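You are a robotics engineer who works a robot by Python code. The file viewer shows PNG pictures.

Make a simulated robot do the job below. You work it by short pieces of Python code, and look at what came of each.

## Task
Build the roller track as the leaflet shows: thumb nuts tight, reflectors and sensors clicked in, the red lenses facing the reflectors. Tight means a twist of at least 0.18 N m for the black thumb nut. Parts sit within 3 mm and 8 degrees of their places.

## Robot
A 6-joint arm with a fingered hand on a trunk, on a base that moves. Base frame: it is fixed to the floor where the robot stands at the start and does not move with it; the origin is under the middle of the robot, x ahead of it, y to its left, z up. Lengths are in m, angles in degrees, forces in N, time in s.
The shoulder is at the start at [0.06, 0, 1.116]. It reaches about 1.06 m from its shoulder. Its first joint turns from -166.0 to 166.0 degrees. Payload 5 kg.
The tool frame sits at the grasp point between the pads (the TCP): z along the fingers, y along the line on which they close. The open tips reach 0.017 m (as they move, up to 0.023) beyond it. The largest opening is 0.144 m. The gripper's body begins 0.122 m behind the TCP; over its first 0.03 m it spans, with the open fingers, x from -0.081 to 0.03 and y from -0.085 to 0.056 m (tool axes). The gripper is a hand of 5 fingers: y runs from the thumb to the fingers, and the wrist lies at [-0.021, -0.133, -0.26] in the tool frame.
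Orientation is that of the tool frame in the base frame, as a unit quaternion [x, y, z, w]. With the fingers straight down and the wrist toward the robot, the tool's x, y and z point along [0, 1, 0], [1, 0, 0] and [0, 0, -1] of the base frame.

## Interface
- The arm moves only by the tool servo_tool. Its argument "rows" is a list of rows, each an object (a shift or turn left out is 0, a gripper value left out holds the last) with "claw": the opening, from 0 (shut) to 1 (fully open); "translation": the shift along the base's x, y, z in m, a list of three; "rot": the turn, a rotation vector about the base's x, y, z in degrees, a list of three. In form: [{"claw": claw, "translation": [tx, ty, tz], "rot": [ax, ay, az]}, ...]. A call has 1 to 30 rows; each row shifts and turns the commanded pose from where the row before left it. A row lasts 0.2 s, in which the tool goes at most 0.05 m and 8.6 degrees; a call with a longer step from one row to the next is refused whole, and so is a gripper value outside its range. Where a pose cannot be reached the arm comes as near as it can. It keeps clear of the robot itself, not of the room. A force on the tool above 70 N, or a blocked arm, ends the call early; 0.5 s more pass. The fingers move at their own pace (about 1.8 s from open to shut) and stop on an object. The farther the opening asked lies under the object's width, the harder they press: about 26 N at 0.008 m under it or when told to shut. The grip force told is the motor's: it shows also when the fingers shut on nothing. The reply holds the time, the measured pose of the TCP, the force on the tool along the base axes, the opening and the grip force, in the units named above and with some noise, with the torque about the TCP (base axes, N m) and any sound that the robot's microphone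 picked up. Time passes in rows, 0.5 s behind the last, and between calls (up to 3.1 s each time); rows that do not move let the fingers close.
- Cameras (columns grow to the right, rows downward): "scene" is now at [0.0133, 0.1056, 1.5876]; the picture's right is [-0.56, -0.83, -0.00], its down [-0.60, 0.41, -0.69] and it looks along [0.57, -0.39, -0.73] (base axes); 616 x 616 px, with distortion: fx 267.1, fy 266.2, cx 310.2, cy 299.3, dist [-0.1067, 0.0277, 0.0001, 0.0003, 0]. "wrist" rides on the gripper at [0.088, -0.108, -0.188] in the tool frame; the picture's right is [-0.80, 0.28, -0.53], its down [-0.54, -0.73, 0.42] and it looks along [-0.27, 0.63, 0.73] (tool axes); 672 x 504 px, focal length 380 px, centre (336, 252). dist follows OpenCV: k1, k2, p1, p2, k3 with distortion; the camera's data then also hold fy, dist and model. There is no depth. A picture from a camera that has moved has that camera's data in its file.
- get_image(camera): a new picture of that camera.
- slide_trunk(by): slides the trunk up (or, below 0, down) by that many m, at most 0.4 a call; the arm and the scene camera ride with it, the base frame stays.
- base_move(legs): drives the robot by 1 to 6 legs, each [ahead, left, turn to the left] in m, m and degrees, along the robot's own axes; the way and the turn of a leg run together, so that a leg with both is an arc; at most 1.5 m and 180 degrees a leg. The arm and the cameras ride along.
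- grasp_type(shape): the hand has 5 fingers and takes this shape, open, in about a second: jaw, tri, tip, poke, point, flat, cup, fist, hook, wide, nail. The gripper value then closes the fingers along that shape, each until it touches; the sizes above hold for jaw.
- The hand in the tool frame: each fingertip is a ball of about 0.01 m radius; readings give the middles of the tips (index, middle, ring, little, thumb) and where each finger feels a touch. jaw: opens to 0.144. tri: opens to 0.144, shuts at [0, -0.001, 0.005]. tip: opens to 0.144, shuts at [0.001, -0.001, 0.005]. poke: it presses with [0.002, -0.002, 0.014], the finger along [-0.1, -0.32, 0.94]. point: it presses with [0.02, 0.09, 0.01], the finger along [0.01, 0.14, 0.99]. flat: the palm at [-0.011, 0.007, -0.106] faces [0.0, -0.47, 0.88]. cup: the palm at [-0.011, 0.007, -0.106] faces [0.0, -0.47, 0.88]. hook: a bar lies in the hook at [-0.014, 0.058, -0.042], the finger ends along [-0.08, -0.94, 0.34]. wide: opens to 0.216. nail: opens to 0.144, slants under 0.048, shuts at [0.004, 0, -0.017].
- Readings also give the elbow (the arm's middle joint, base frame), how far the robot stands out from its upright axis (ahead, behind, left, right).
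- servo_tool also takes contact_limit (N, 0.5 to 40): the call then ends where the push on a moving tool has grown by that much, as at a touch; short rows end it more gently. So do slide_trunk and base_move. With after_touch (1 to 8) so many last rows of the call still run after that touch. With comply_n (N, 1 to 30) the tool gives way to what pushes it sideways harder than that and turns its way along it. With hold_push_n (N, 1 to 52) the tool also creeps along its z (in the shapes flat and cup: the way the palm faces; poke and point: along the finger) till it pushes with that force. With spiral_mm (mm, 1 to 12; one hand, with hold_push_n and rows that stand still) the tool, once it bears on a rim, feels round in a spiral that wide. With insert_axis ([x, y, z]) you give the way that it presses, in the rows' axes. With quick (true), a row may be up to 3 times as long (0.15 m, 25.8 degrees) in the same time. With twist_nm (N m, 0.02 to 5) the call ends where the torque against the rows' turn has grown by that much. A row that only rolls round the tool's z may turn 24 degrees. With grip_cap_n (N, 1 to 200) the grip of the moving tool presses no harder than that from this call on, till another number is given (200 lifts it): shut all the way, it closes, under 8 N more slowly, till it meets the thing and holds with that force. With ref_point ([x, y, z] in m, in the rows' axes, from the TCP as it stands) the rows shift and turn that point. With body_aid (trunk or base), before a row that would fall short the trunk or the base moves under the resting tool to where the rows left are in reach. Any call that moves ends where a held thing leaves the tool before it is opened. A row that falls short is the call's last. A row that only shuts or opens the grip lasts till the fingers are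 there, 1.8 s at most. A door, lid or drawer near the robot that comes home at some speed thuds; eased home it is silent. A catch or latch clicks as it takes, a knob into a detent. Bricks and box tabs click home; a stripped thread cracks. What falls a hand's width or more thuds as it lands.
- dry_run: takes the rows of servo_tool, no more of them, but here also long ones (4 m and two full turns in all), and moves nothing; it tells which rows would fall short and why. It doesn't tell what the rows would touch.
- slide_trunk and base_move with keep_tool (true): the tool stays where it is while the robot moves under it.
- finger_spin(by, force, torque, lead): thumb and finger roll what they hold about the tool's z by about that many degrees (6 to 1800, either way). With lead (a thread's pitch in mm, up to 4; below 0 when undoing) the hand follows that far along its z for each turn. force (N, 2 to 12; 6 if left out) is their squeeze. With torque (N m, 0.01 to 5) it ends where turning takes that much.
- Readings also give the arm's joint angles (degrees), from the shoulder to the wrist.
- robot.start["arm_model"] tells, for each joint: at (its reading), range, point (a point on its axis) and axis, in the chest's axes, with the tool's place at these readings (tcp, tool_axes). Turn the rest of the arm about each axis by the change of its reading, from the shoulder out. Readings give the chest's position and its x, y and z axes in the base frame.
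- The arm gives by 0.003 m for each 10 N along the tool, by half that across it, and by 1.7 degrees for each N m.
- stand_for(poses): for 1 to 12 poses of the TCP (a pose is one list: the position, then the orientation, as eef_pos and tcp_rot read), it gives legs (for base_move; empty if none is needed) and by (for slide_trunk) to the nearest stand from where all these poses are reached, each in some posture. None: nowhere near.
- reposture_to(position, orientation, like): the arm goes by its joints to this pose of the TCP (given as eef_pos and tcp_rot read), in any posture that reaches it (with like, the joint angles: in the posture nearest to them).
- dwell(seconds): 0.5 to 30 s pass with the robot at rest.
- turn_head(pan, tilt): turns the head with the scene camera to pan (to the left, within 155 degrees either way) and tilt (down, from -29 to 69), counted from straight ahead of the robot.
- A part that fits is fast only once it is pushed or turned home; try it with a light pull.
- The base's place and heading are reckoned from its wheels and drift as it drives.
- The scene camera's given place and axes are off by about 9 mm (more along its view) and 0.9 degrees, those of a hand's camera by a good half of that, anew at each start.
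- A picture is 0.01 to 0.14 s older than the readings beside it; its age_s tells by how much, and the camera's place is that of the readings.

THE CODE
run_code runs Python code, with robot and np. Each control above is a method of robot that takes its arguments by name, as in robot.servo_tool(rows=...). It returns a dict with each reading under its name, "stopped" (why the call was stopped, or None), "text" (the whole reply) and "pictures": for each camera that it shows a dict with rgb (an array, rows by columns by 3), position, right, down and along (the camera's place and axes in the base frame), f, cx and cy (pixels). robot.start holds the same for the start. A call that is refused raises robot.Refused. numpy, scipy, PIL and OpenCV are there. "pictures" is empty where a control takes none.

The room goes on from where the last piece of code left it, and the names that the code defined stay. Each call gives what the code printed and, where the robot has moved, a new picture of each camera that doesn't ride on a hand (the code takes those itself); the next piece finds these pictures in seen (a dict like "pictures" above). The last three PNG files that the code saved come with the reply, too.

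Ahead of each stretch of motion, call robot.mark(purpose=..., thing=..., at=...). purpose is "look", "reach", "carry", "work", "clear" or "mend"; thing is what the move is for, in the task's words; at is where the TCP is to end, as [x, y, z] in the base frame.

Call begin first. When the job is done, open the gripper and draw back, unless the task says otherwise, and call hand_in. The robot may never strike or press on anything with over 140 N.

Request:
begin()

```text
The code runs in /workdir/runs/start0.
t: 0.0
eef_pos: [0.313, -0.2912, 1.1678]
tcp_rot: [0.707, 0.707, 0.001, 0.0]
contact_force: [0.2, -0.2, 0.8]
torque: [0.0, 0.0, -0.01]
grip_width: 0.1435
grasp_force: 0.0
shape: jaw
fingertips: [[0.0087, 0.0819, 0.0053], [-0.0153, 0.0821, 0.0059], [-0.039, 0.0831, -0.0006], [-0.0608, 0.0797, -0.0261], [-0.0002, -0.0835, 0.004]]
joint angles: [69.0, -18.7, 0.0, 118.9, 13.4, 82.0, -102.7]
elbow: [0.0327, 0.0699, 1.4642]
trunk travel left (down, up): [-0.525, 0.065]
robot x, y, heading: [0.0001, 0.0035, -0.0]
stands out: [0.421, 0.319, 0.319, 0.38]
chest position: [-0.0003, -0.0004, 1.116]
chest axes: [[1.0, 0.0, 0.0], [0.0, 1.0, 0.0002], [0.0, -0.0002, 1.0]]
head pan, tilt: [-34.3, 46.6]
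at 0 s; pictures: scene
```

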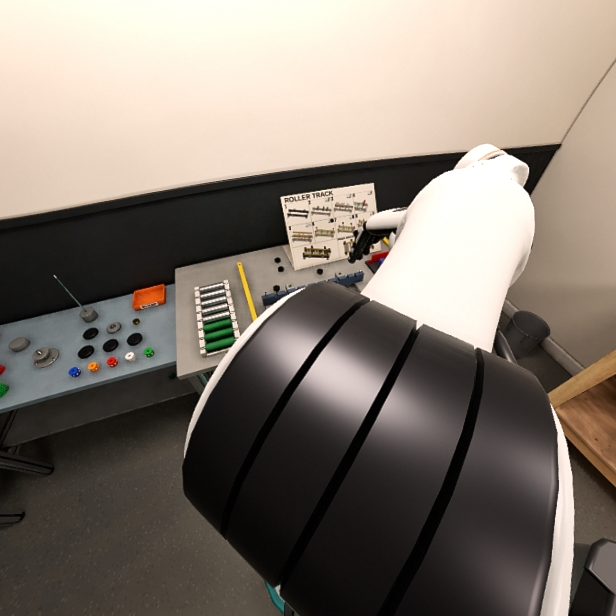

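```python
import numpy as np, cv2
from PIL import Image
print(robot.start.keys())
for k,v in robot.start.items():
    if k not in ('pictures',): print(k, v)
s=robot.get_image(camera='scene'); w=robot.get_image(camera='wrist')
print(w['text'])
for n,r in (('scene',s),('wrist',w)):
    p=r['pictures'][n]
    print({k:v for k,v in p.items() if k!='rgb'})
Image.fromarray(w['pictures']['wrist']['rgb']).save('w.png')
im=Image.fromarray(s['pictures']['scene']['rgb']).crop((170,160,420,380)).resize((1250,1100),Image.LANCZOS); im.save('s.png')
```

```text
dict_keys(['stopped', 'text', 't', 'eef_pos', 'tcp_rot', 'contact_force', 'torque', 'grip_width', 'grasp_force', 'shape', 'fingertips', 'joint angles', 'elbow', 'trunk travel left (down, up)', 'robot x, y, heading', 'stands out', 'chest position', 'chest axes', 'head pan, tilt', 'pictures', 'arm_model'])
stopped None
text t: 0.0
eef_pos: [0.313, -0.2912, 1.1678]
tcp_rot: [0.707, 0.707, 0.001, 0.0]
contact_force: [0.2, -0.2, 0.8]
torque: [0.0, 0.0, -0.01]
grip_width: 0.1435
grasp_force: 0.0
shape: jaw
fingertips: [[0.0087, 0.0819, 0.0053], [-0.0153, 0.0821, 0.0059], [-0.039, 0.0831, -0.0006], [-0.0608, 0.0797, -0.0261], [-0.0002, -0.0835, 0.004]]
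joint angles: [69.0, -18.7, 0.0, 118.9, 13.4, 82.0, -102.7]
elbow: [0.0327, 0.0699, 1.4642]
trunk travel left (down, up): [-0.525, 0.065]
robot x, y, heading: [0.0001, 0.0035, -0.0]
stands out: [0.421, 0.319, 0.319, 0.38]
chest position: [-0.0003, -0.0004, 1.116]
chest axes: [[1.0, 0.0, 0.0], [0.0, 1.0, 0.0002], [0.0, -0.0002, 1.0]]
head pan, tilt: [-34.3, 46.6]
t 0.0
eef_pos [0.313, -0.2912, 1.1678]
tcp_rot [0.707, 0.707, 0.001, 0.0]
contact_force [0.2, -0.2, 0.8]
torque [0.0, 0.0, -0.01]
grip_width 0.1435
grasp_force 0.0
shape jaw
fingertips [[0.0087, 0.0819, 0.0053], [-0.0153, 0.0821, 0.0059], [-0.039, 0.0831, -0.0006], [-0.0608, 0.0797, -0.0261], [-0.0002, -0.0835, 0.004]]
joint angles [69.0, -18.7, 0.0, 118.9, 13.4, 82.0, -102.7]
elbow [0.0327, 0.0699, 1.4642]
trunk travel left (down, up) [-0.525, 0.065]
robot x, y, heading [0.0001, 0.0035, -0.0]
stands out [0.421, 0.319, 0.319, 0.38]
chest position [-0.0003, -0.0004, 1.116]
chest axes [[1.0, 0.0, 0.0], [0.0, 1.0, 0.0002], [0.0, -0.0002, 1.0]]
head pan, tilt [-34.3, 46.6]
arm_model {'at': [69.01, -18.67, 0.0, 118.89, 13.41, 82.01, -102.69], 'range': [[-164.0, 164.0], [-84.0, 118.0], [0.0, 0.0], [2.0, 147.0], [-164.0, 164.0], [-164.0, 164.0], [-172.0, 172.0]], 'point': [[0.06, 0.0001, -0.1714], [0.06, 0.0002, 0.0002], [0.0479, 0.0319, 0.1008], [0.0328, 0.0713, 0.3479], [0.0816, -0.0558, 0.3631], [0.1799, -0.3121, 0.3136], [0.222, -0.3122, 0.2577]], 'axis': [[0.0, -0.0002, -1.0], [0.9336, 0.3583, -0.0001], [0.0, 0.0, 0.0], [0.9336, 0.3583, -0.0001], [0.3526, -0.9188, -0.1774], [0.9755, -0.1911, 0.1089], [0.6018, -0.0006, -0.7987]], 'slides': [False, False, False, False, False, False, False], 'tcp': [0.3132, -0.291, 0.0534], 'tool_axes': [[0.0009, 1.0, -0.0001], [1.0, -0.0009, -0.0001], [-0.0001, -0.0001, -1.0]]}
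taken
{'position': array([0.0133, 0.1056, 1.5876]), 'right': array([-5.632e-01, -8.263e-01, -1.000e-04]), 'down': array([-0.6008,  0.4096, -0.6865]), 'along': array([ 0.5673, -0.3866, -0.7271]), 'f': 267.1, 'cx': 310.2, 'cy': 299.3, 'fy': 266.2, 'dist': array([-1.067e-01,  2.770e-02,  1.000e-04,  3.000e-04,  0.000e+00]), 'model': 'radial', 'age_s': 0.064}
{'position': array([ 0.204 , -0.2044,  1.3583]), 'right': array([ 0.2821, -0.7972,  0.5338]), 'down': array([-0.7269, -0.5407, -0.4233]), 'along': array([ 0.6261, -0.2687, -0.732 ]), 'f': 379.7, 'cx': 336.0, 'cy': 252.0, 'age_s': 0.089}
at 0 s; pictures: w.png, s.png
```

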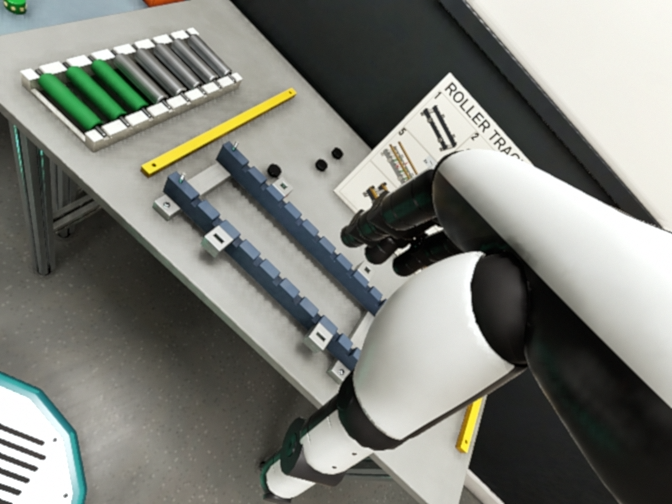

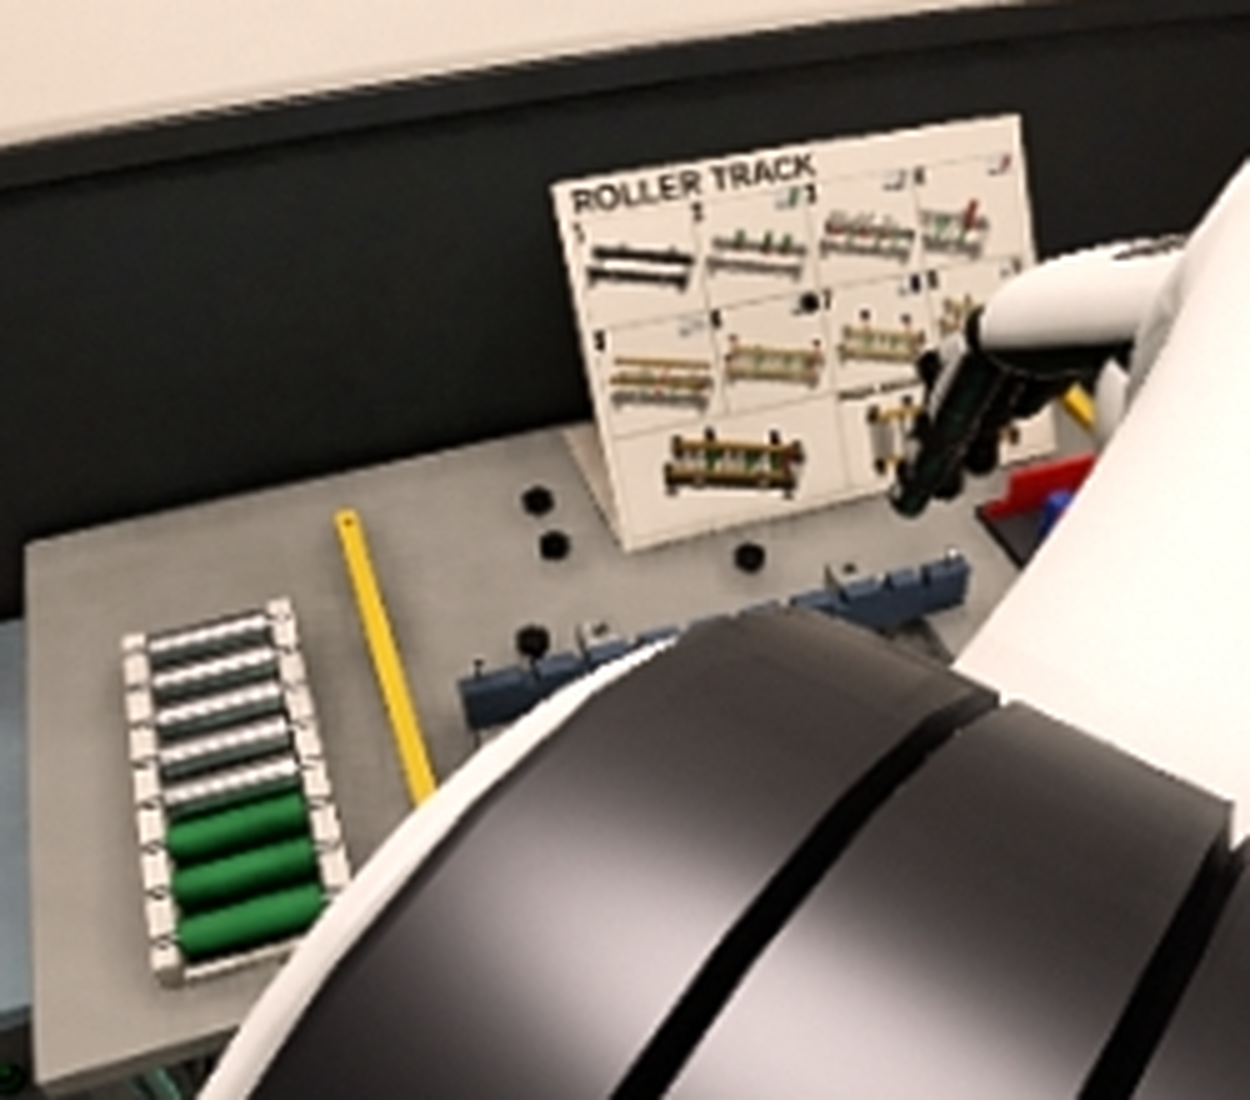

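```python
from scipy.spatial.transform import Rotation as Rot
import pickle
np.set_printoptions(precision=4,suppress=True,linewidth=160)
def ray(p,u,v):
    fx=p['f']; fy=p.get('fy',fx)
    if 'dist' in p:
        K=np.array([[fx,0,p['cx']],[0,fy,p['cy']],[0,0,1.]])
        x,y=cv2.undistortPointsIter(np.array([[[u,v]]],float),K,np.array(p['dist']),None,None,(3,100,1e-9))[0,0]
    else: x,y=(u-p['cx'])/fx,(v-p['cy'])/fy
    d=np.array(p['along'])+x*np.array(p['right'])+y*np.array(p['down'])
    return np.array(p['position']),d/np.linalg.norm(d)
def onz(p,u,v,z):
    o,d=ray(p,u,v); return o+d*(z-o[2])/d[2]
def proj(p,X):
    X=np.atleast_2d(np.array(X,float))-p['position']
    c=np.stack([X@p['right'],X@p['down'],X@p['along']],1)
    x,y=c[:,0]/c[:,2],c[:,1]/c[:,2]
    if 'dist' in p:
        k1,k2,p1,p2,k3=p['dist']; r2=x*x+y*y; f=1+k1*r2+k2*r2**2+k3*r2**3
        x,y=x*f+2*p1*x*y+p2*(r2+2*x*x),y*f+p1*(r2+2*y*y)+2*p2*x*y
    return np.stack([p['f']*x+p['cx'],p.get('fy',p['f'])*y+p['cy']],1)
def tri(obs):
    A=np.zeros((3,3));b=np.zeros(3);rs=[]
    for p,u,v in obs:
        o,d=ray(p,u,v);M=np.eye(3)-np.outer(d,d);A+=M;b+=M@o;rs.append((o,M))
    X=np.linalg.solve(A,b)
    return X,[round(1000*np.linalg.norm(M@(X-o)),1) for o,M in rs]
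S0=s['pictures']['scene'];W0=w['pictures']['wrist']
for n,a,b in [('barhole',(291,92),(239.4,264)),('nA',(337,153),(277.6,260)),('nB',(321,165),(280.8,269.2)),('nC',(274,170),(276.6,288.2)),('leafTL',(451,72),(280.6,197.4)),('leafBL',(334,190),(295.4,270.2)),('stud',(236,143),(265.8,292.5))]:
    print(n,*tri([(W0,*a),(S0,b[0]-.5,b[1]-.5)]))
Image.fromarray(W0['rgb']).resize((1344,1008),Image.LANCZOS).save('w.png')
```

```text
barhole [ 0.9749 -0.1581  0.8279] [np.float64(1.2), np.float64(1.2)]
nA [ 0.8993 -0.3148  0.8289] [np.float64(0.9), np.float64(0.9)]
nB [ 0.838  -0.2962  0.825 ] [np.float64(0.8), np.float64(0.8)]
nC [ 0.7394 -0.2201  0.8284] [np.float64(0.9), np.float64(0.9)]
leafTL [ 0.9456 -0.3815  1.0968] [np.float64(2.2), np.float64(2.2)]
leafBL [ 0.7922 -0.3438  0.8294] [np.float64(1.6), np.float64(1.6)]
stud [ 0.6715 -0.1453  0.8987] [np.float64(1.5), np.float64(1.5)]
at 0 s; pictures: w.png
```

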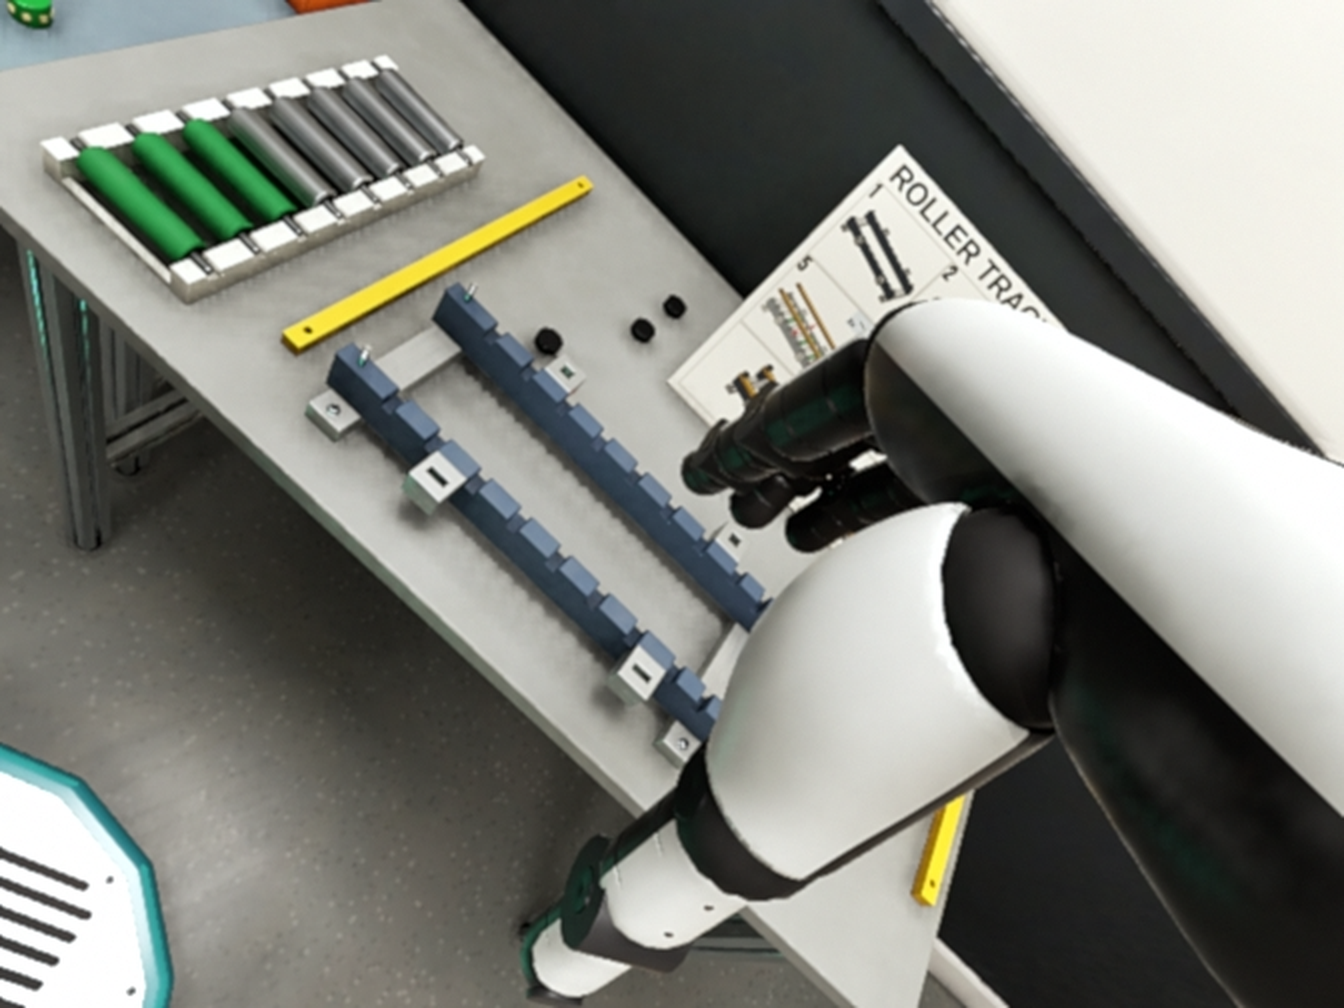

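```python
def topview(p,z,x0,x1,y0,y1,res=0.001,ang=0):
    # image up = +x', image left = +y'
    xs=np.arange(x1,x0,-res); ys=np.arange(y1,y0,-res)
    X,Y=np.meshgrid(xs,ys,indexing='ij')
    c,s_=np.cos(np.radians(ang)),np.sin(np.radians(ang))
    P=np.stack([c*X-s_*Y,s_*X+c*Y,np.full_like(X,z)],-1).reshape(-1,3)
    uv=proj(p,P).reshape(X.shape+(2,)).astype(np.float32)
    behind=((P-p['position'])@p['along']<0.01).reshape(X.shape)
    uv[behind]=-100
    return cv2.remap(p['rgb'],uv[...,0],uv[...,1],cv2.INTER_CUBIC)
a=topview(W0,0.82,0,1.2,-1.1,0.4,0.0015);b=topview(S0,0.82,0,1.2,-1.1,0.4,0.0015)
Image.fromarray(np.vstack([a,b])).save('t.png')
for n,uv in [('front edge1',(0,210)),('front edge2',(650,815)),('front 3',(855,1003)),('back1',(460,0)),('back2',(740,295)),('right',(935,940)),('right2',(975,790))]:
    print(n,onz(W0,uv[0]/2,uv[1]/2,0.82))
for n,uv in [('FL',(40,1085)),('BL',(25,548)),('back',(565,425)),('leafBR',(1055,450))]:
    print(n,onz(S0,uv[0]/5+169.5,uv[1]/5+159.5,0.82))
```

```text
front edge1 [0.5444 0.1299 0.82  ]
front edge2 [ 0.3912 -0.4774  0.82  ]
front 3 [ 0.3362 -0.7028  0.82  ]
back1 [1.1278 0.0761 0.82  ]
back2 [ 1.0113 -0.3858  0.82  ]
right [ 0.4128 -0.787   0.82  ]
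right2 [ 0.5729 -0.8316  0.82  ]
FL [0.5699 0.2387 0.82  ]
BL [1.1195 0.103  0.82  ]
back [ 0.9981 -0.3999  0.82  ]
leafBR [ 0.6958 -0.7734  0.82  ]
at 0 s; pictures: t.png
```

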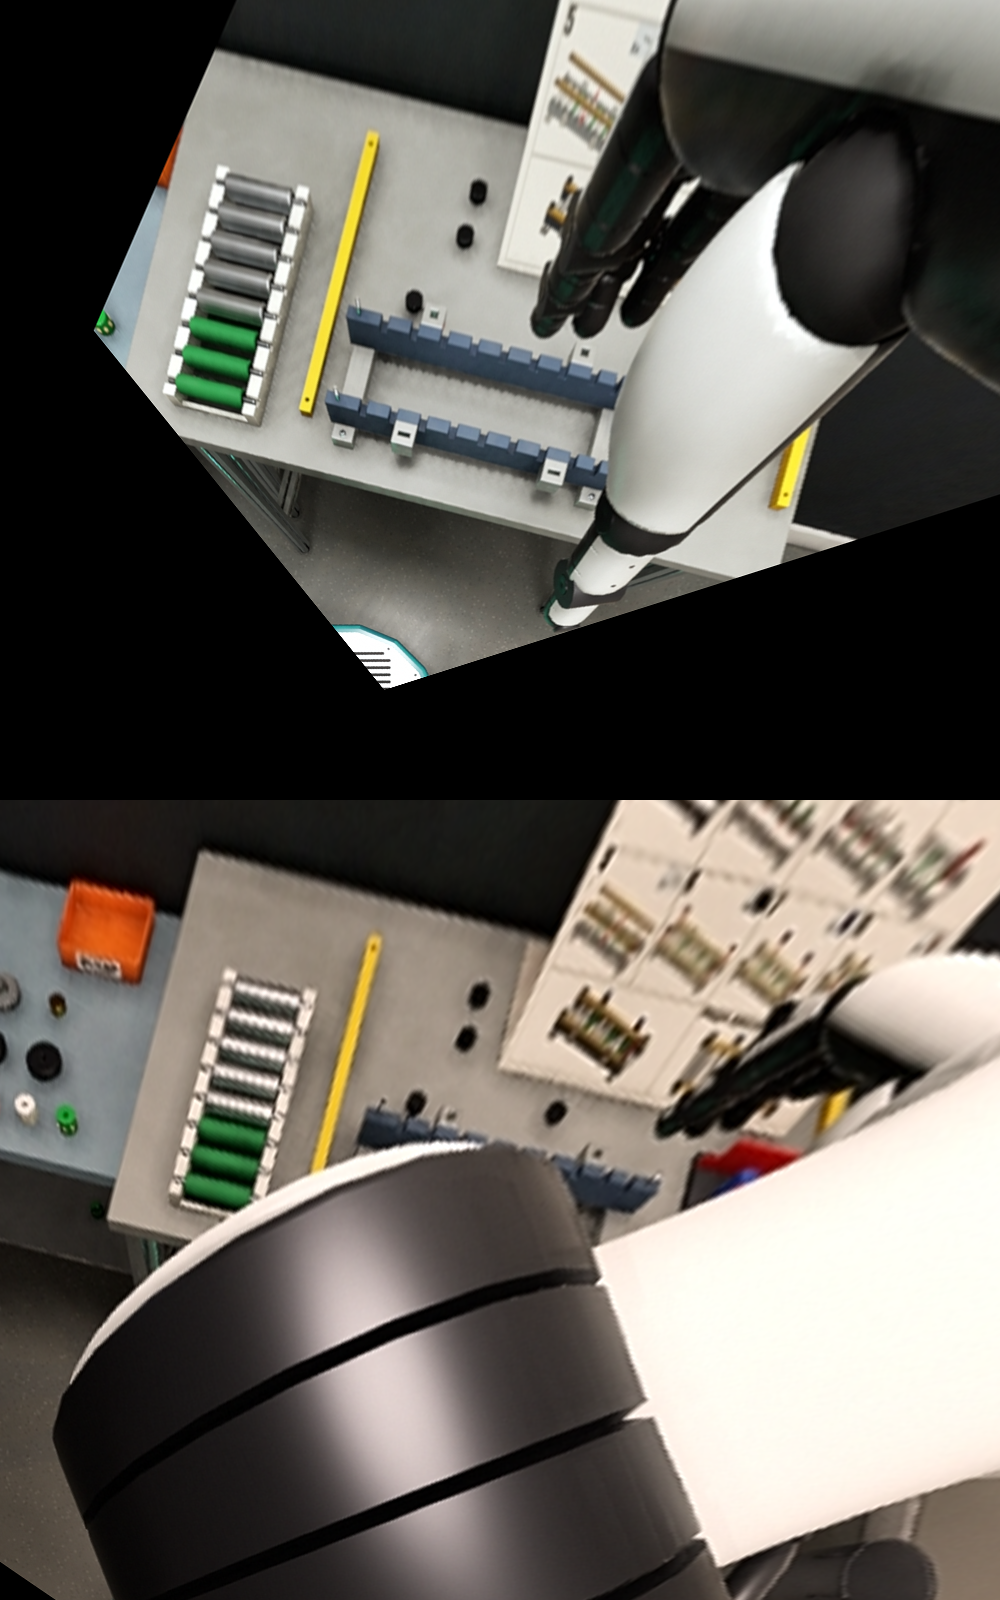

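```python
TH=-14.1
def Rz(a): return Rot.from_euler('z',a,degrees=True).as_matrix()
def Rx(a): return Rot.from_euler('x',a,degrees=True).as_matrix()
def Ry(a): return Rot.from_euler('y',a,degrees=True).as_matrix()
RT=Rz(TH)
def B(p): return RT@np.array(p,float)      # table->base
def T(p): return np.array(p,float)@RT      # base->table
RD=np.array([[0,1,0],[1,0,0],[0,0,-1.]])
def ori(yaw=0,pitch=0,roll=0): return RT@Rz(yaw)@Ry(pitch)@Rx(roll)@RD
last=robot.start
def pose(r=None):
    r=r or last
    return np.array(r['eef_pos']),Rot.from_quat(r['tcp_rot']).as_matrix()
p0,R0=pose()
camT=dict(position=R0.T@(W0['position']-p0),right=R0.T@W0['right'],down=R0.T@W0['down'],along=R0.T@W0['along'])
print(camT)
def simcam(p,R):
    return dict(position=p+R@camT['position'],right=R@camT['right'],down=R@camT['down'],along=R@camT['along'],f=379.7,cx=336.,cy=252.)
poly=np.array([(683,465),(720,420),(770,390),(865,340),(885,310),(935,298),(1000,308),(1344,465),(1344,1008),(1225,1008),(1100,820),(1050,738),(800,895),(745,905),(690,970),(625,968),(570,1005),(525,990),(520,930),(560,900),(600,835),(680,790),(710,730),(720,700),(770,600),(820,550),(735,520)])//2
hm=np.zeros((504,672),np.uint8);cv2.fillPoly(hm,[poly.astype(np.int32)],1)
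BL=np.array([0.7922,-0.3438,0.8294]);TL=np.array([0.9456,-0.3815,1.0968]);U=B([0,-0.44,0])
print(T(BL),T(TL),T(p0))
g=np.array([BL+U*a+(TL-BL)*b for a in np.linspace(0,1,15) for b in np.linspace(0,1,11)])
res=[]
for x in (0.62,0.66,0.70,0.74):
  for y in (-0.3,-0.35,-0.4,-0.45,-0.5,-0.55,-0.6):
    for z in (0.98,1.02,1.06,1.1):
      for yaw in (-30,-15,0,15,30):
        c=simcam(B([x,y,z]),ori(yaw));uv=proj(c,g)
        ok=(uv[:,0]>0)&(uv[:,0]<671)&(uv[:,1]>0)&(uv[:,1]<503)
        ui=np.clip(uv.astype(int),0,[671,503]);ok&=hm[ui[:,1],ui[:,0]]==0
        area=cv2.contourArea(cv2.convexHull(uv.astype(np.float32)))
        res.append((round(ok.mean(),2),int(area**.5),x,y,z,yaw))
res.sort(reverse=True);print(*res[:25],sep='\n')
```

```text
{'position': array([ 0.0871, -0.1087, -0.1905]), 'right': array([-0.7964,  0.2829, -0.5345]), 'down': array([-0.5413, -0.7275,  0.4215]), 'along': array([-0.2697,  0.6251,  0.7325])}
[ 0.8521 -0.1405  0.8294] [ 1.0101 -0.1396  1.0968] [ 0.3745 -0.2062  1.1678]
(np.float64(0.86), 319, 0.7, -0.3, 1.1, -30)
(np.float64(0.85), 325, 0.74, -0.3, 1.1, -30)
(np.float64(0.85), 313, 0.66, -0.3, 1.1, -30)
(np.float64(0.84), 363, 0.74, -0.35, 1.1, -30)
(np.float64(0.84), 355, 0.7, -0.35, 1.1, -30)
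(np.float64(0.84), 341, 0.7, -0.4, 1.1, -15)
(np.float64(0.84), 338, 0.62, -0.35, 1.1, -30)
(np.float64(0.84), 328, 0.66, -0.4, 1.1, -15)
(np.float64(0.84), 307, 0.62, -0.3, 1.1, -30)
(np.float64(0.83), 339, 0.74, -0.45, 1.1, 0)
(np.float64(0.82), 356, 0.74, -0.4, 1.1, -15)
(np.float64(0.82), 346, 0.66, -0.35, 1.1, -30)
(np.float64(0.82), 322, 0.7, -0.45, 1.1, 0)
(np.float64(0.82), 316, 0.62, -0.4, 1.1, -15)
(np.float64(0.81), 348, 0.7, -0.3, 1.06, -30)
(np.float64(0.81), 322, 0.74, -0.55, 1.1, 15)
(np.float64(0.81), 321, 0.66, -0.5, 1.1, 0)
(np.float64(0.81), 316, 0.7, -0.35, 1.1, -15)
(np.float64(0.81), 305, 0.66, -0.35, 1.1, -15)
(np.float64(0.81), 294, 0.62, -0.35, 1.1, -15)
(np.float64(0.81), 289, 0.74, -0.55, 1.1, 30)
(np.float64(0.81), 286, 0.74, -0.6, 1.1, 30)
(np.float64(0.8), 328, 0.74, -0.35, 1.1, -15)
(np.float64(0.8), 307, 0.66, -0.45, 1.1, 0)
(np.float64(0.8), 294, 0.62, -0.45, 1.1, 0)
at 0 s; pictures: none, as the robot has not moved
```

```python
from scipy.spatial.transform import Slerp
from scipy.interpolate import PchipInterpolator
LOG=[];PICS={}
def upd(r,show=True):
    global last
    last=r;LOG.append({k:v for k,v in r.items() if k!='pictures'})
    if show:
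        p,R=pose(r);e=Rot.from_matrix(RT.T@R@RD.T).as_euler('ZYX',degrees=True)
        print(f"t={r['t']} T={T(p)} ypr={np.round(e,1)} F={T(r['contact_force']).round(1)} tq={T(r['torque']).round(2)} w={r['grip_width']} gf={r['grasp_force']} stop={r['stopped']}")
        base=('t:','eef_pos','tcp_rot','contact_force','torque','grip_width','grasp_force','shape','fingertips','joint angles','elbow','trunk travel','robot x','stands out','chest','head pan')
        ex=[l for l in r['text'].split('\n') if not l.startswith(base)]
        if ex: print('   ',' | '.join(ex))
    return r
def path_rows(wps,v=0.04,w=7.5,claw=None,start=None,ease=True,nmin=1):
    """wps: list of (table pos, R or None[, claw]); smooth path through them"""
    p,R=start or pose()
    P=[p];Rs=[R];C=[None]
    for wp in wps:
        P.append(B(wp[0]));Rs.append(Rs[-1] if wp[1] is None else wp[1]);C.append(wp[2] if len(wp)>2 else None)
    P=np.array(P);rr=Rot.from_matrix(np.array(Rs))
    d=[max(np.linalg.norm(P[i+1]-P[i])/v,np.degrees((rr[i+1]*rr[i].inv()).magnitude())/w,1e-3) for i in range(len(P)-1)]
    s=np.r_[0,np.cumsum(d)]
    fp=PchipInterpolator(s,P) if len(P)>2 else (lambda t:P[0]+np.outer(t/s[-1],P[1]-P[0]))
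    sl=Slerp(s,rr)
    n=max(int(np.ceil(s[-1]+(1.2 if ease and s[-1]>2 else 0))),nmin)
    while True:
        wt=np.ones(n)
        if ease and n>=4: wt[0]=.5;wt[-1]=.35;wt[-2]=.75
        t=np.r_[0,np.cumsum(wt)]/wt.sum()*s[-1];t[-1]=s[-1];t=np.clip(t,0,s[-1])
        Q=fp(t);RR=sl(t)
        dq=np.diff(Q,axis=0);dr=np.degrees((RR[1:]*RR[:-1].inv()).as_rotvec())
        if np.linalg.norm(dq,axis=1).max()<0.0495 and np.linalg.norm(dr,axis=1).max()<8.5: break
        n+=1
    rows=[dict(translation=[float(x) for x in a],rot=[float(x) for x in b]) for a,b in zip(dq,dr)]
    if claw is not None: rows[0]['claw']=float(claw)
    for i in range(1,len(C)):
        if C[i] is not None:
            k=int(np.searchsorted(t[1:],s[i-1]+1e-9)); rows[min(k,n-1)]['claw']=float(C[i])
    return rows
def go(wps,v=0.04,w=7.5,claw=None,still=0,nmin=1,ease=True,start=None,**kw):
    rows=path_rows(wps,v,w,claw,nmin=nmin,ease=ease,start=start)+[dict(translation=[0,0,0]) for _ in range(still)]
    while len(rows)>30:
        r=upd(robot.servo_tool(rows=rows[:30],**kw));rows=rows[30:]
        if r['stopped']: return r
    return upd(robot.servo_tool(rows=rows,**kw))
def dry(wps,**kw):
    r=robot.dry_run(rows=path_rows(wps,**kw)[:30]);print(r['text']);return r
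def mark(purpose,thing,at): robot.mark(purpose=purpose,thing=thing,at=[float(x) for x in B(at)])
def snap(name,cam='wrist',scale=2,save=True):
    p=robot.get_image(camera=cam)['pictures'][cam];p=dict(p);p['tcp']=pose();PICS[name]=p
    pickle.dump(p,open(f'pic_{name}.pkl','wb'))
    if save:
        im=Image.fromarray(p['rgb']);im.resize((im.width*scale,im.height*scale),Image.LANCZOS).save(f'{name}.png')
    return p
def crop(p,u0,v0,u1,v1,k,fn):
    Image.fromarray(p['rgb']).crop((u0,v0,u1,v1)).resize(((u1-u0)*k,(v1-v0)*k),Image.BICUBIC).save(fn)
W0=dict(W0);W0['tcp']=pose();PICS['w0']=W0;PICS['s0']=S0
tgt=[0.73,-0.50,1.07]
dry([(tgt,ori(0))])
mark('look','leaflet',tgt)
go([(tgt,ori(0))])
print(last['joint angles'],last['elbow'])
W1=snap('w1')
```

```text
would fall short: row 12, 13 (row 12: the arm is stretched; short by 0.012 m and 0.0 degrees; no clear posture reaches the last pose from here; it does with the base 0.0 m ahead and -0.1 to the left; it does with the tool turned by [-7.0, -29.0, 0.0] degrees about the base axes; with body_aid the robot looks for a place from which the rows are in reach)
fingertips at the last pose, as now bent (base frame): [[0.668, -0.673, 1.066], [0.662, -0.698, 1.066], [0.658, -0.721, 1.072], [0.65, -0.741, 1.098], [0.506, -0.642, 1.069]]
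t=3.3 T=[ 0.7122 -0.4834  1.0757] ypr=[ 0.5  0.1 -0.2] F=[-0.4 -0.4 -0.4] tq=[-0.    0.01  0.  ] w=0.1435 gf=0.2 stop=None
    out of reach, approached as far as the arm can: row 12 (row 12: the arm is stretched; short by 0.012 m and 0.0 degrees) | joints allow a turn about the tool's z of: [0.0, 0.0]
[58.9, 66.6, 0.0, 12.3, -0.1, 89.1, -72.6] [0.2349, -0.2929, 1.2192]
at 3 s; pictures: scene, w1.png
```

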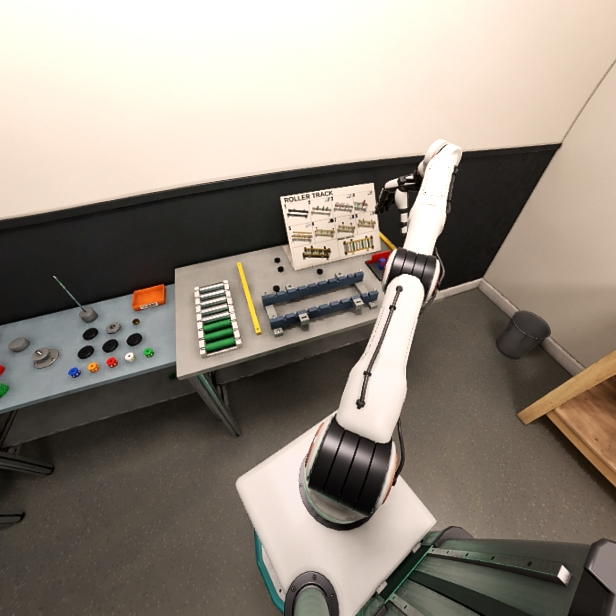

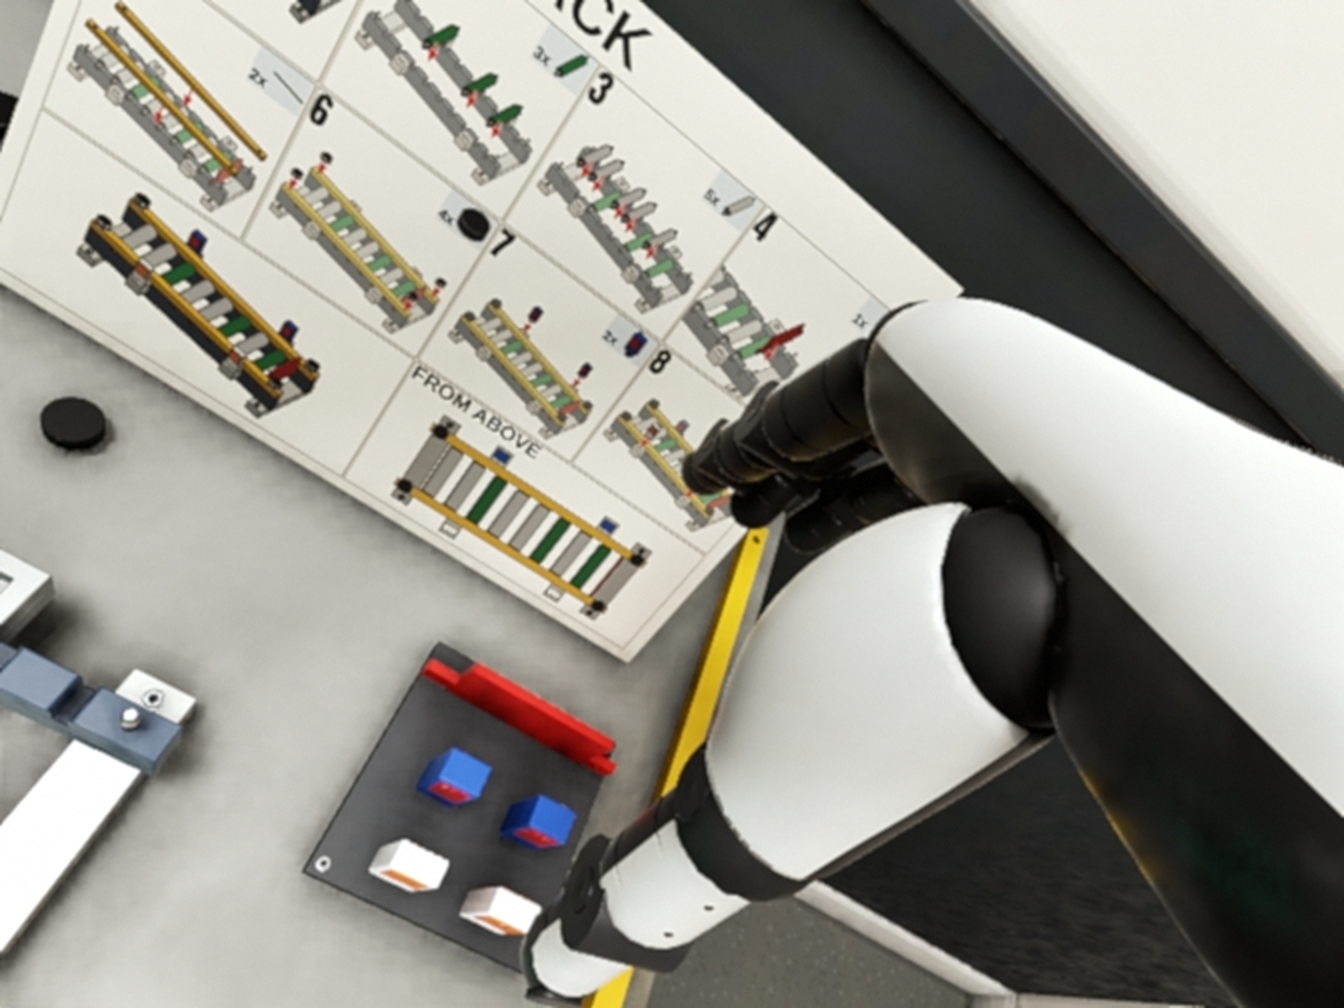

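```python
S1=seen['scene'];PICS['s1']=S1
def avg(name,cam='wrist',n=6):
    ps=[robot.get_image(camera=cam)['pictures'][cam] for _ in range(n)]
    p=dict(ps[-1]);p['rgb']=np.mean([q['rgb'].astype(np.float32) for q in ps],0).round().astype(np.uint8);p['tcp']=pose()
    for k in ('position','right','down','along'): p[k]=np.mean([q[k] for q in ps],0)
    PICS[name]=p;pickle.dump(p,open(f'pic_{name}.pkl','wb'));return p
W1=avg('w1');S1=avg('s1','scene')
def planeview(p,O,U,V,w,h):
    a,b=np.meshgrid(np.linspace(0,1,w),np.linspace(0,1,h))
    P=(O+a[...,None]*U+b[...,None]*V).reshape(-1,3)
    uv=proj(p,P).reshape(h,w,2).astype(np.float32)
    return cv2.remap(p['rgb'],uv[...,0],uv[...,1],cv2.INTER_LANCZOS4)
im=planeview(W1,TL+np.array([0,0,0.0]),U*1.05,(BL-TL)*1.05,1500,1050);Image.fromarray(im).save('leaf.png')
Image.fromarray(im[700:1050,700:1450]).resize((1500,700),Image.BICUBIC).save('leaf2.png')
crop(S1,170,170,420,380,5,'s.png')
```

```text
at 3 s; pictures: leaf.png, leaf2.png, s.png
```

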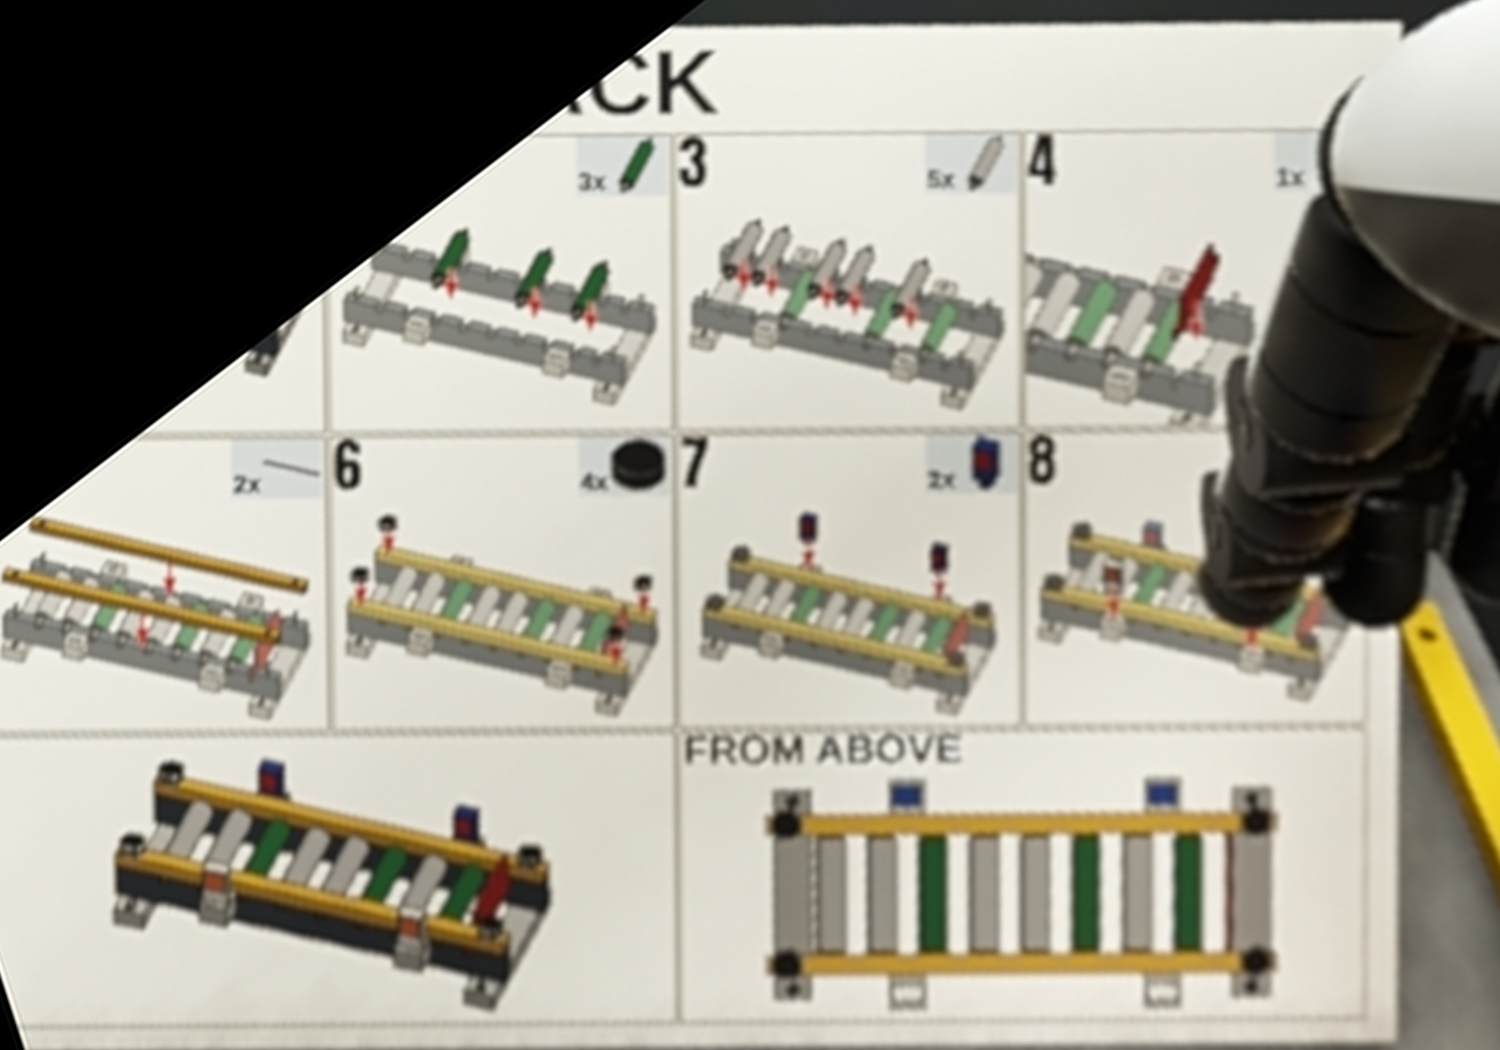

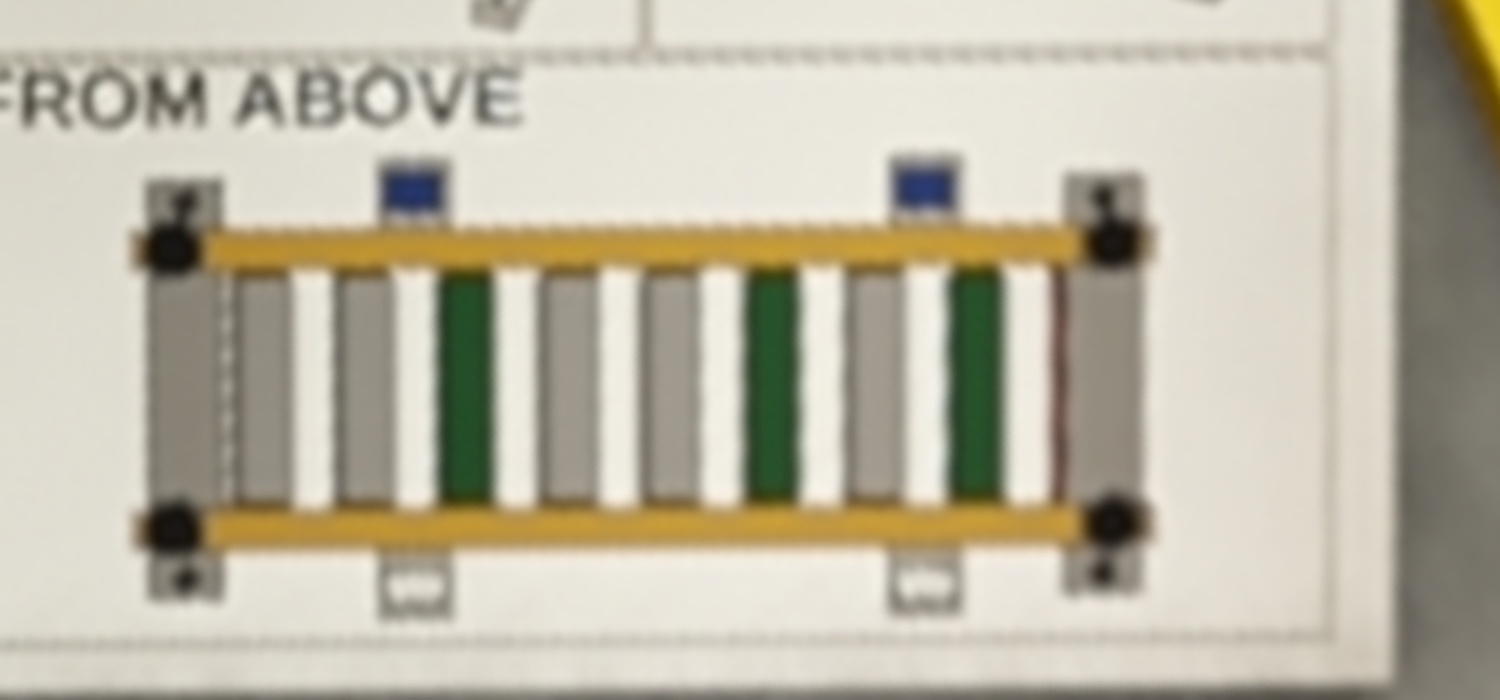

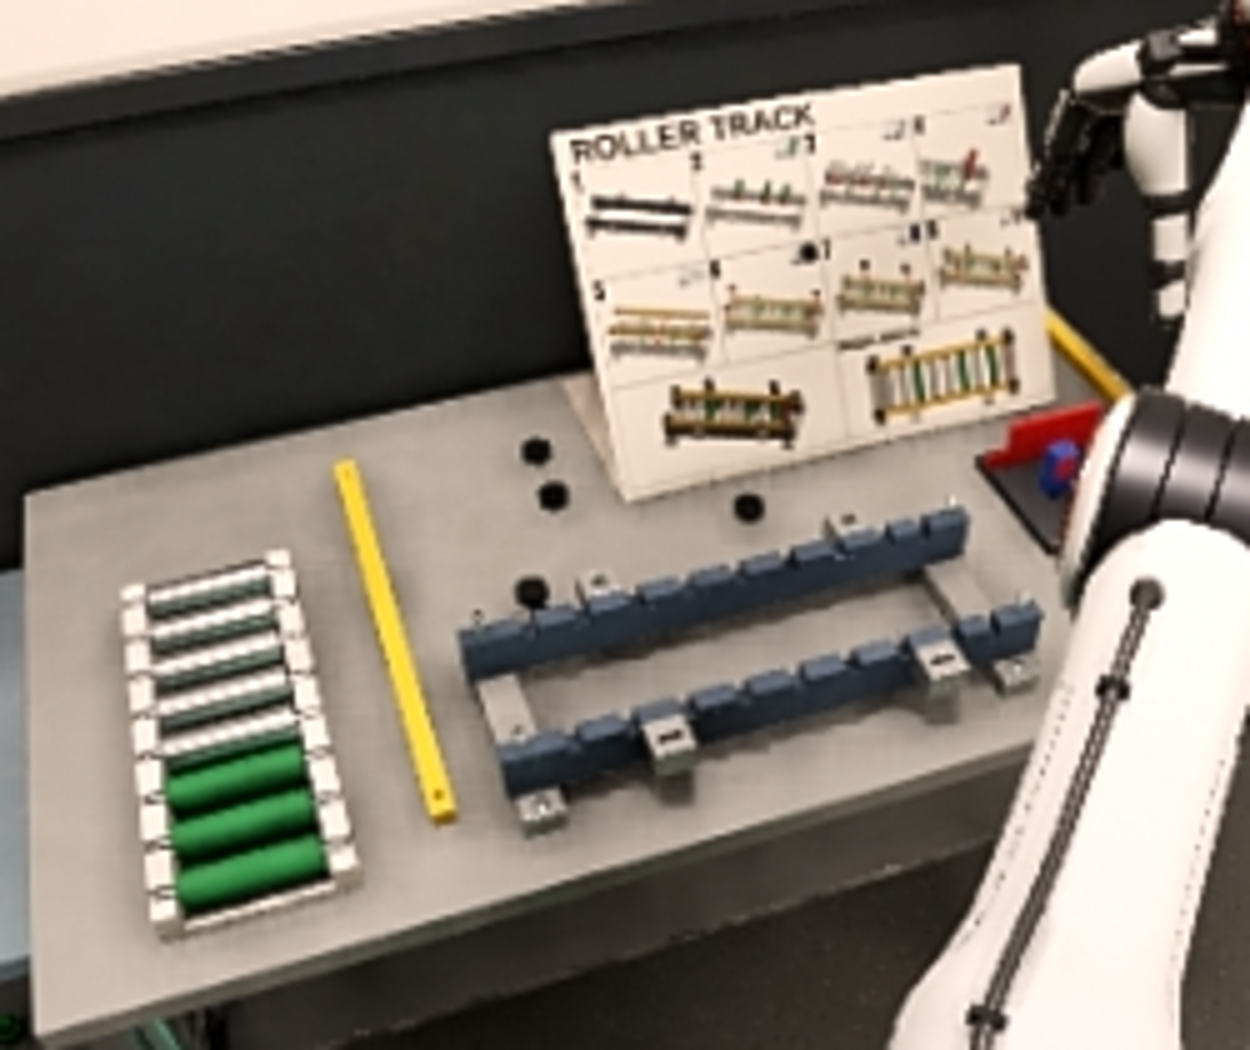

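```python
def sp(u,v): return (S1,u/5+169.6,v/5+169.6)
def w0(u,v): return (W0,u/2-.25,v/2-.25)
def w1(u,v): return (W1,u/2-.25,v/2-.25)
for n,o in [('studBR',[sp(951,503),w1(130,714)]),('nutD',[sp(749,505),w1(73,422)]),('leafBR',[sp(1057,398),w1(628,662)]),('leafTR',[sp(1018,65),w1(963,291)]),
 ('trayBL',[sp(977,460),w1(440,644)]),('sens1top',[sp(1058,447),w1(457,765)]),
 ('sockFL',[sp(671,735),w0(437,476)]),('sockFR',[sp(942,660),w0(643,671)]),('sockBL',[sp(599,582),w0(567,372)]),('sockBR',[sp(849,519),w0(734,539)]),
 ('studFL',[sp(517,728),w0(368,349)]),('studBL',[sp(478,613),w0(474,287)]),('bar1near',[sp(438,796),w0(308,330)]),('bar1far',[sp(346,469),w0(581,185)]),
 ('boltFL',[sp(540,806),w0(334,411)]),('rackFR',[sp(358,872),w0(188,288)]),('rackBR',[sp(288,550),w0(484,155)]),('rackFL',[sp(160,922),w0(42,145)])]:
    X,e=tri(o);print(n,T(X),e)
print('bar2 far',T(onz(*w1(756,539),0.828)),'near',T(onz(*w0(932,884),0.828)))
for n,uv,z in [('s1',(457,765),.87),('s2',(540,813),.87),('r1',(410,855),.86),('r2',(502,903),.86),('stopL',(478,666),.87),('stopR',(613,742),.87),('trayFL',(304,871),.83)]: print(n,T(onz(*w1(*uv),z)))
print('platform',onz(S1,237,482,0.85),onz(S1,310,428,0.85))
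AM=robot.start['arm_model']
def fk(q):
    p=np.array(AM['tcp']);R=np.array(AM['tool_axes']).T
    pts=[np.array(x) for x in AM['point']]
    for i in range(6,-1,-1):
        ax=np.array(AM['axis'][i])
        if not ax.any(): continue
        Q=Rot.from_rotvec(ax/np.linalg.norm(ax)*np.radians(q[i]-AM['at'][i])).as_matrix();o=np.array(AM['point'][i])
        p=o+Q@(p-o);R=Q@R
        for j in range(i+1,7): pts[j]=o+Q@(pts[j]-o)
    return p,R,pts
p,R,pts=fk(last['joint angles']);print(p+last['chest position'],last['eef_pos'],last['chest position'],last['trunk travel left (down, up)'])
crop(W1,140,310,340,500,6,'a.png');crop(W1,0,260,120,420,7,'b.png')
```

```text
studBR [ 0.6681 -0.3526  0.9095] [np.float64(1.0), np.float64(1.0)]
nutD [ 0.7876 -0.2337  0.8433] [np.float64(3.8), np.float64(3.8)]
leafBR [ 0.8294 -0.5578  0.8499] [np.float64(0.9), np.float64(0.9)]
leafTR [ 1.0076 -0.5729  1.0924] [np.float64(2.6), np.float64(2.6)]
trayBL [ 0.7819 -0.4491  0.8404] [np.float64(1.5), np.float64(1.5)]
sens1top [ 0.7098 -0.4764  0.9018] [np.float64(1.2), np.float64(1.2)]
sockFL [ 0.5419 -0.0753  0.8853] [np.float64(0.3), np.float64(0.3)]
sockFR [ 0.5408 -0.2799  0.8869] [np.float64(1.7), np.float64(1.7)]
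sockBL [ 0.7096 -0.0753  0.8794] [np.float64(0.6), np.float64(0.6)]
sockBR [ 0.6961 -0.2778  0.8935] [np.float64(0.6), np.float64(0.6)]
studFL [0.5729 0.0229 0.8965] [np.float64(1.2), np.float64(1.2)]
studBL [0.6884 0.0221 0.8973] [np.float64(1.2), np.float64(1.2)]
bar1near [0.5928 0.0846 0.8264] [np.float64(0.9), np.float64(0.9)]
bar1far [0.9802 0.0838 0.8301] [np.float64(0.0), np.float64(0.0)]
boltFL [0.5538 0.0188 0.8325] [np.float64(0.2), np.float64(0.2)]
rackFR [0.5442 0.1506 0.8312] [np.float64(1.1), np.float64(1.1)]
rackBR [0.8705 0.1478 0.8477] [np.float64(1.7), np.float64(1.7)]
rackFL [0.5432 0.2823 0.8385] [np.float64(0.7), np.float64(0.7)]
bar2 far [ 0.9995 -0.6335  0.828 ] near [ 0.6281 -0.6358  0.828 ]
s1 [ 0.7181 -0.4843  0.87  ]
s2 [ 0.7165 -0.5353  0.87  ]
r1 [ 0.6745 -0.4858  0.86  ]
r2 [ 0.6732 -0.5384  0.86  ]
stopL [ 0.7685 -0.47    0.87  ]
stopR [ 0.7694 -0.5598  0.87  ]
trayFL [ 0.6539 -0.4497  0.83  ]
platform [0.1915 0.1951 0.85  ] [ 0.2008 -0.0221  0.85  ]
[ 0.5751 -0.6428  1.0783] [0.573, -0.6423, 1.0757] [0.0014, -0.0021, 1.1167] [-0.525, 0.065]
at 3 s; pictures: a.png, b.png
```

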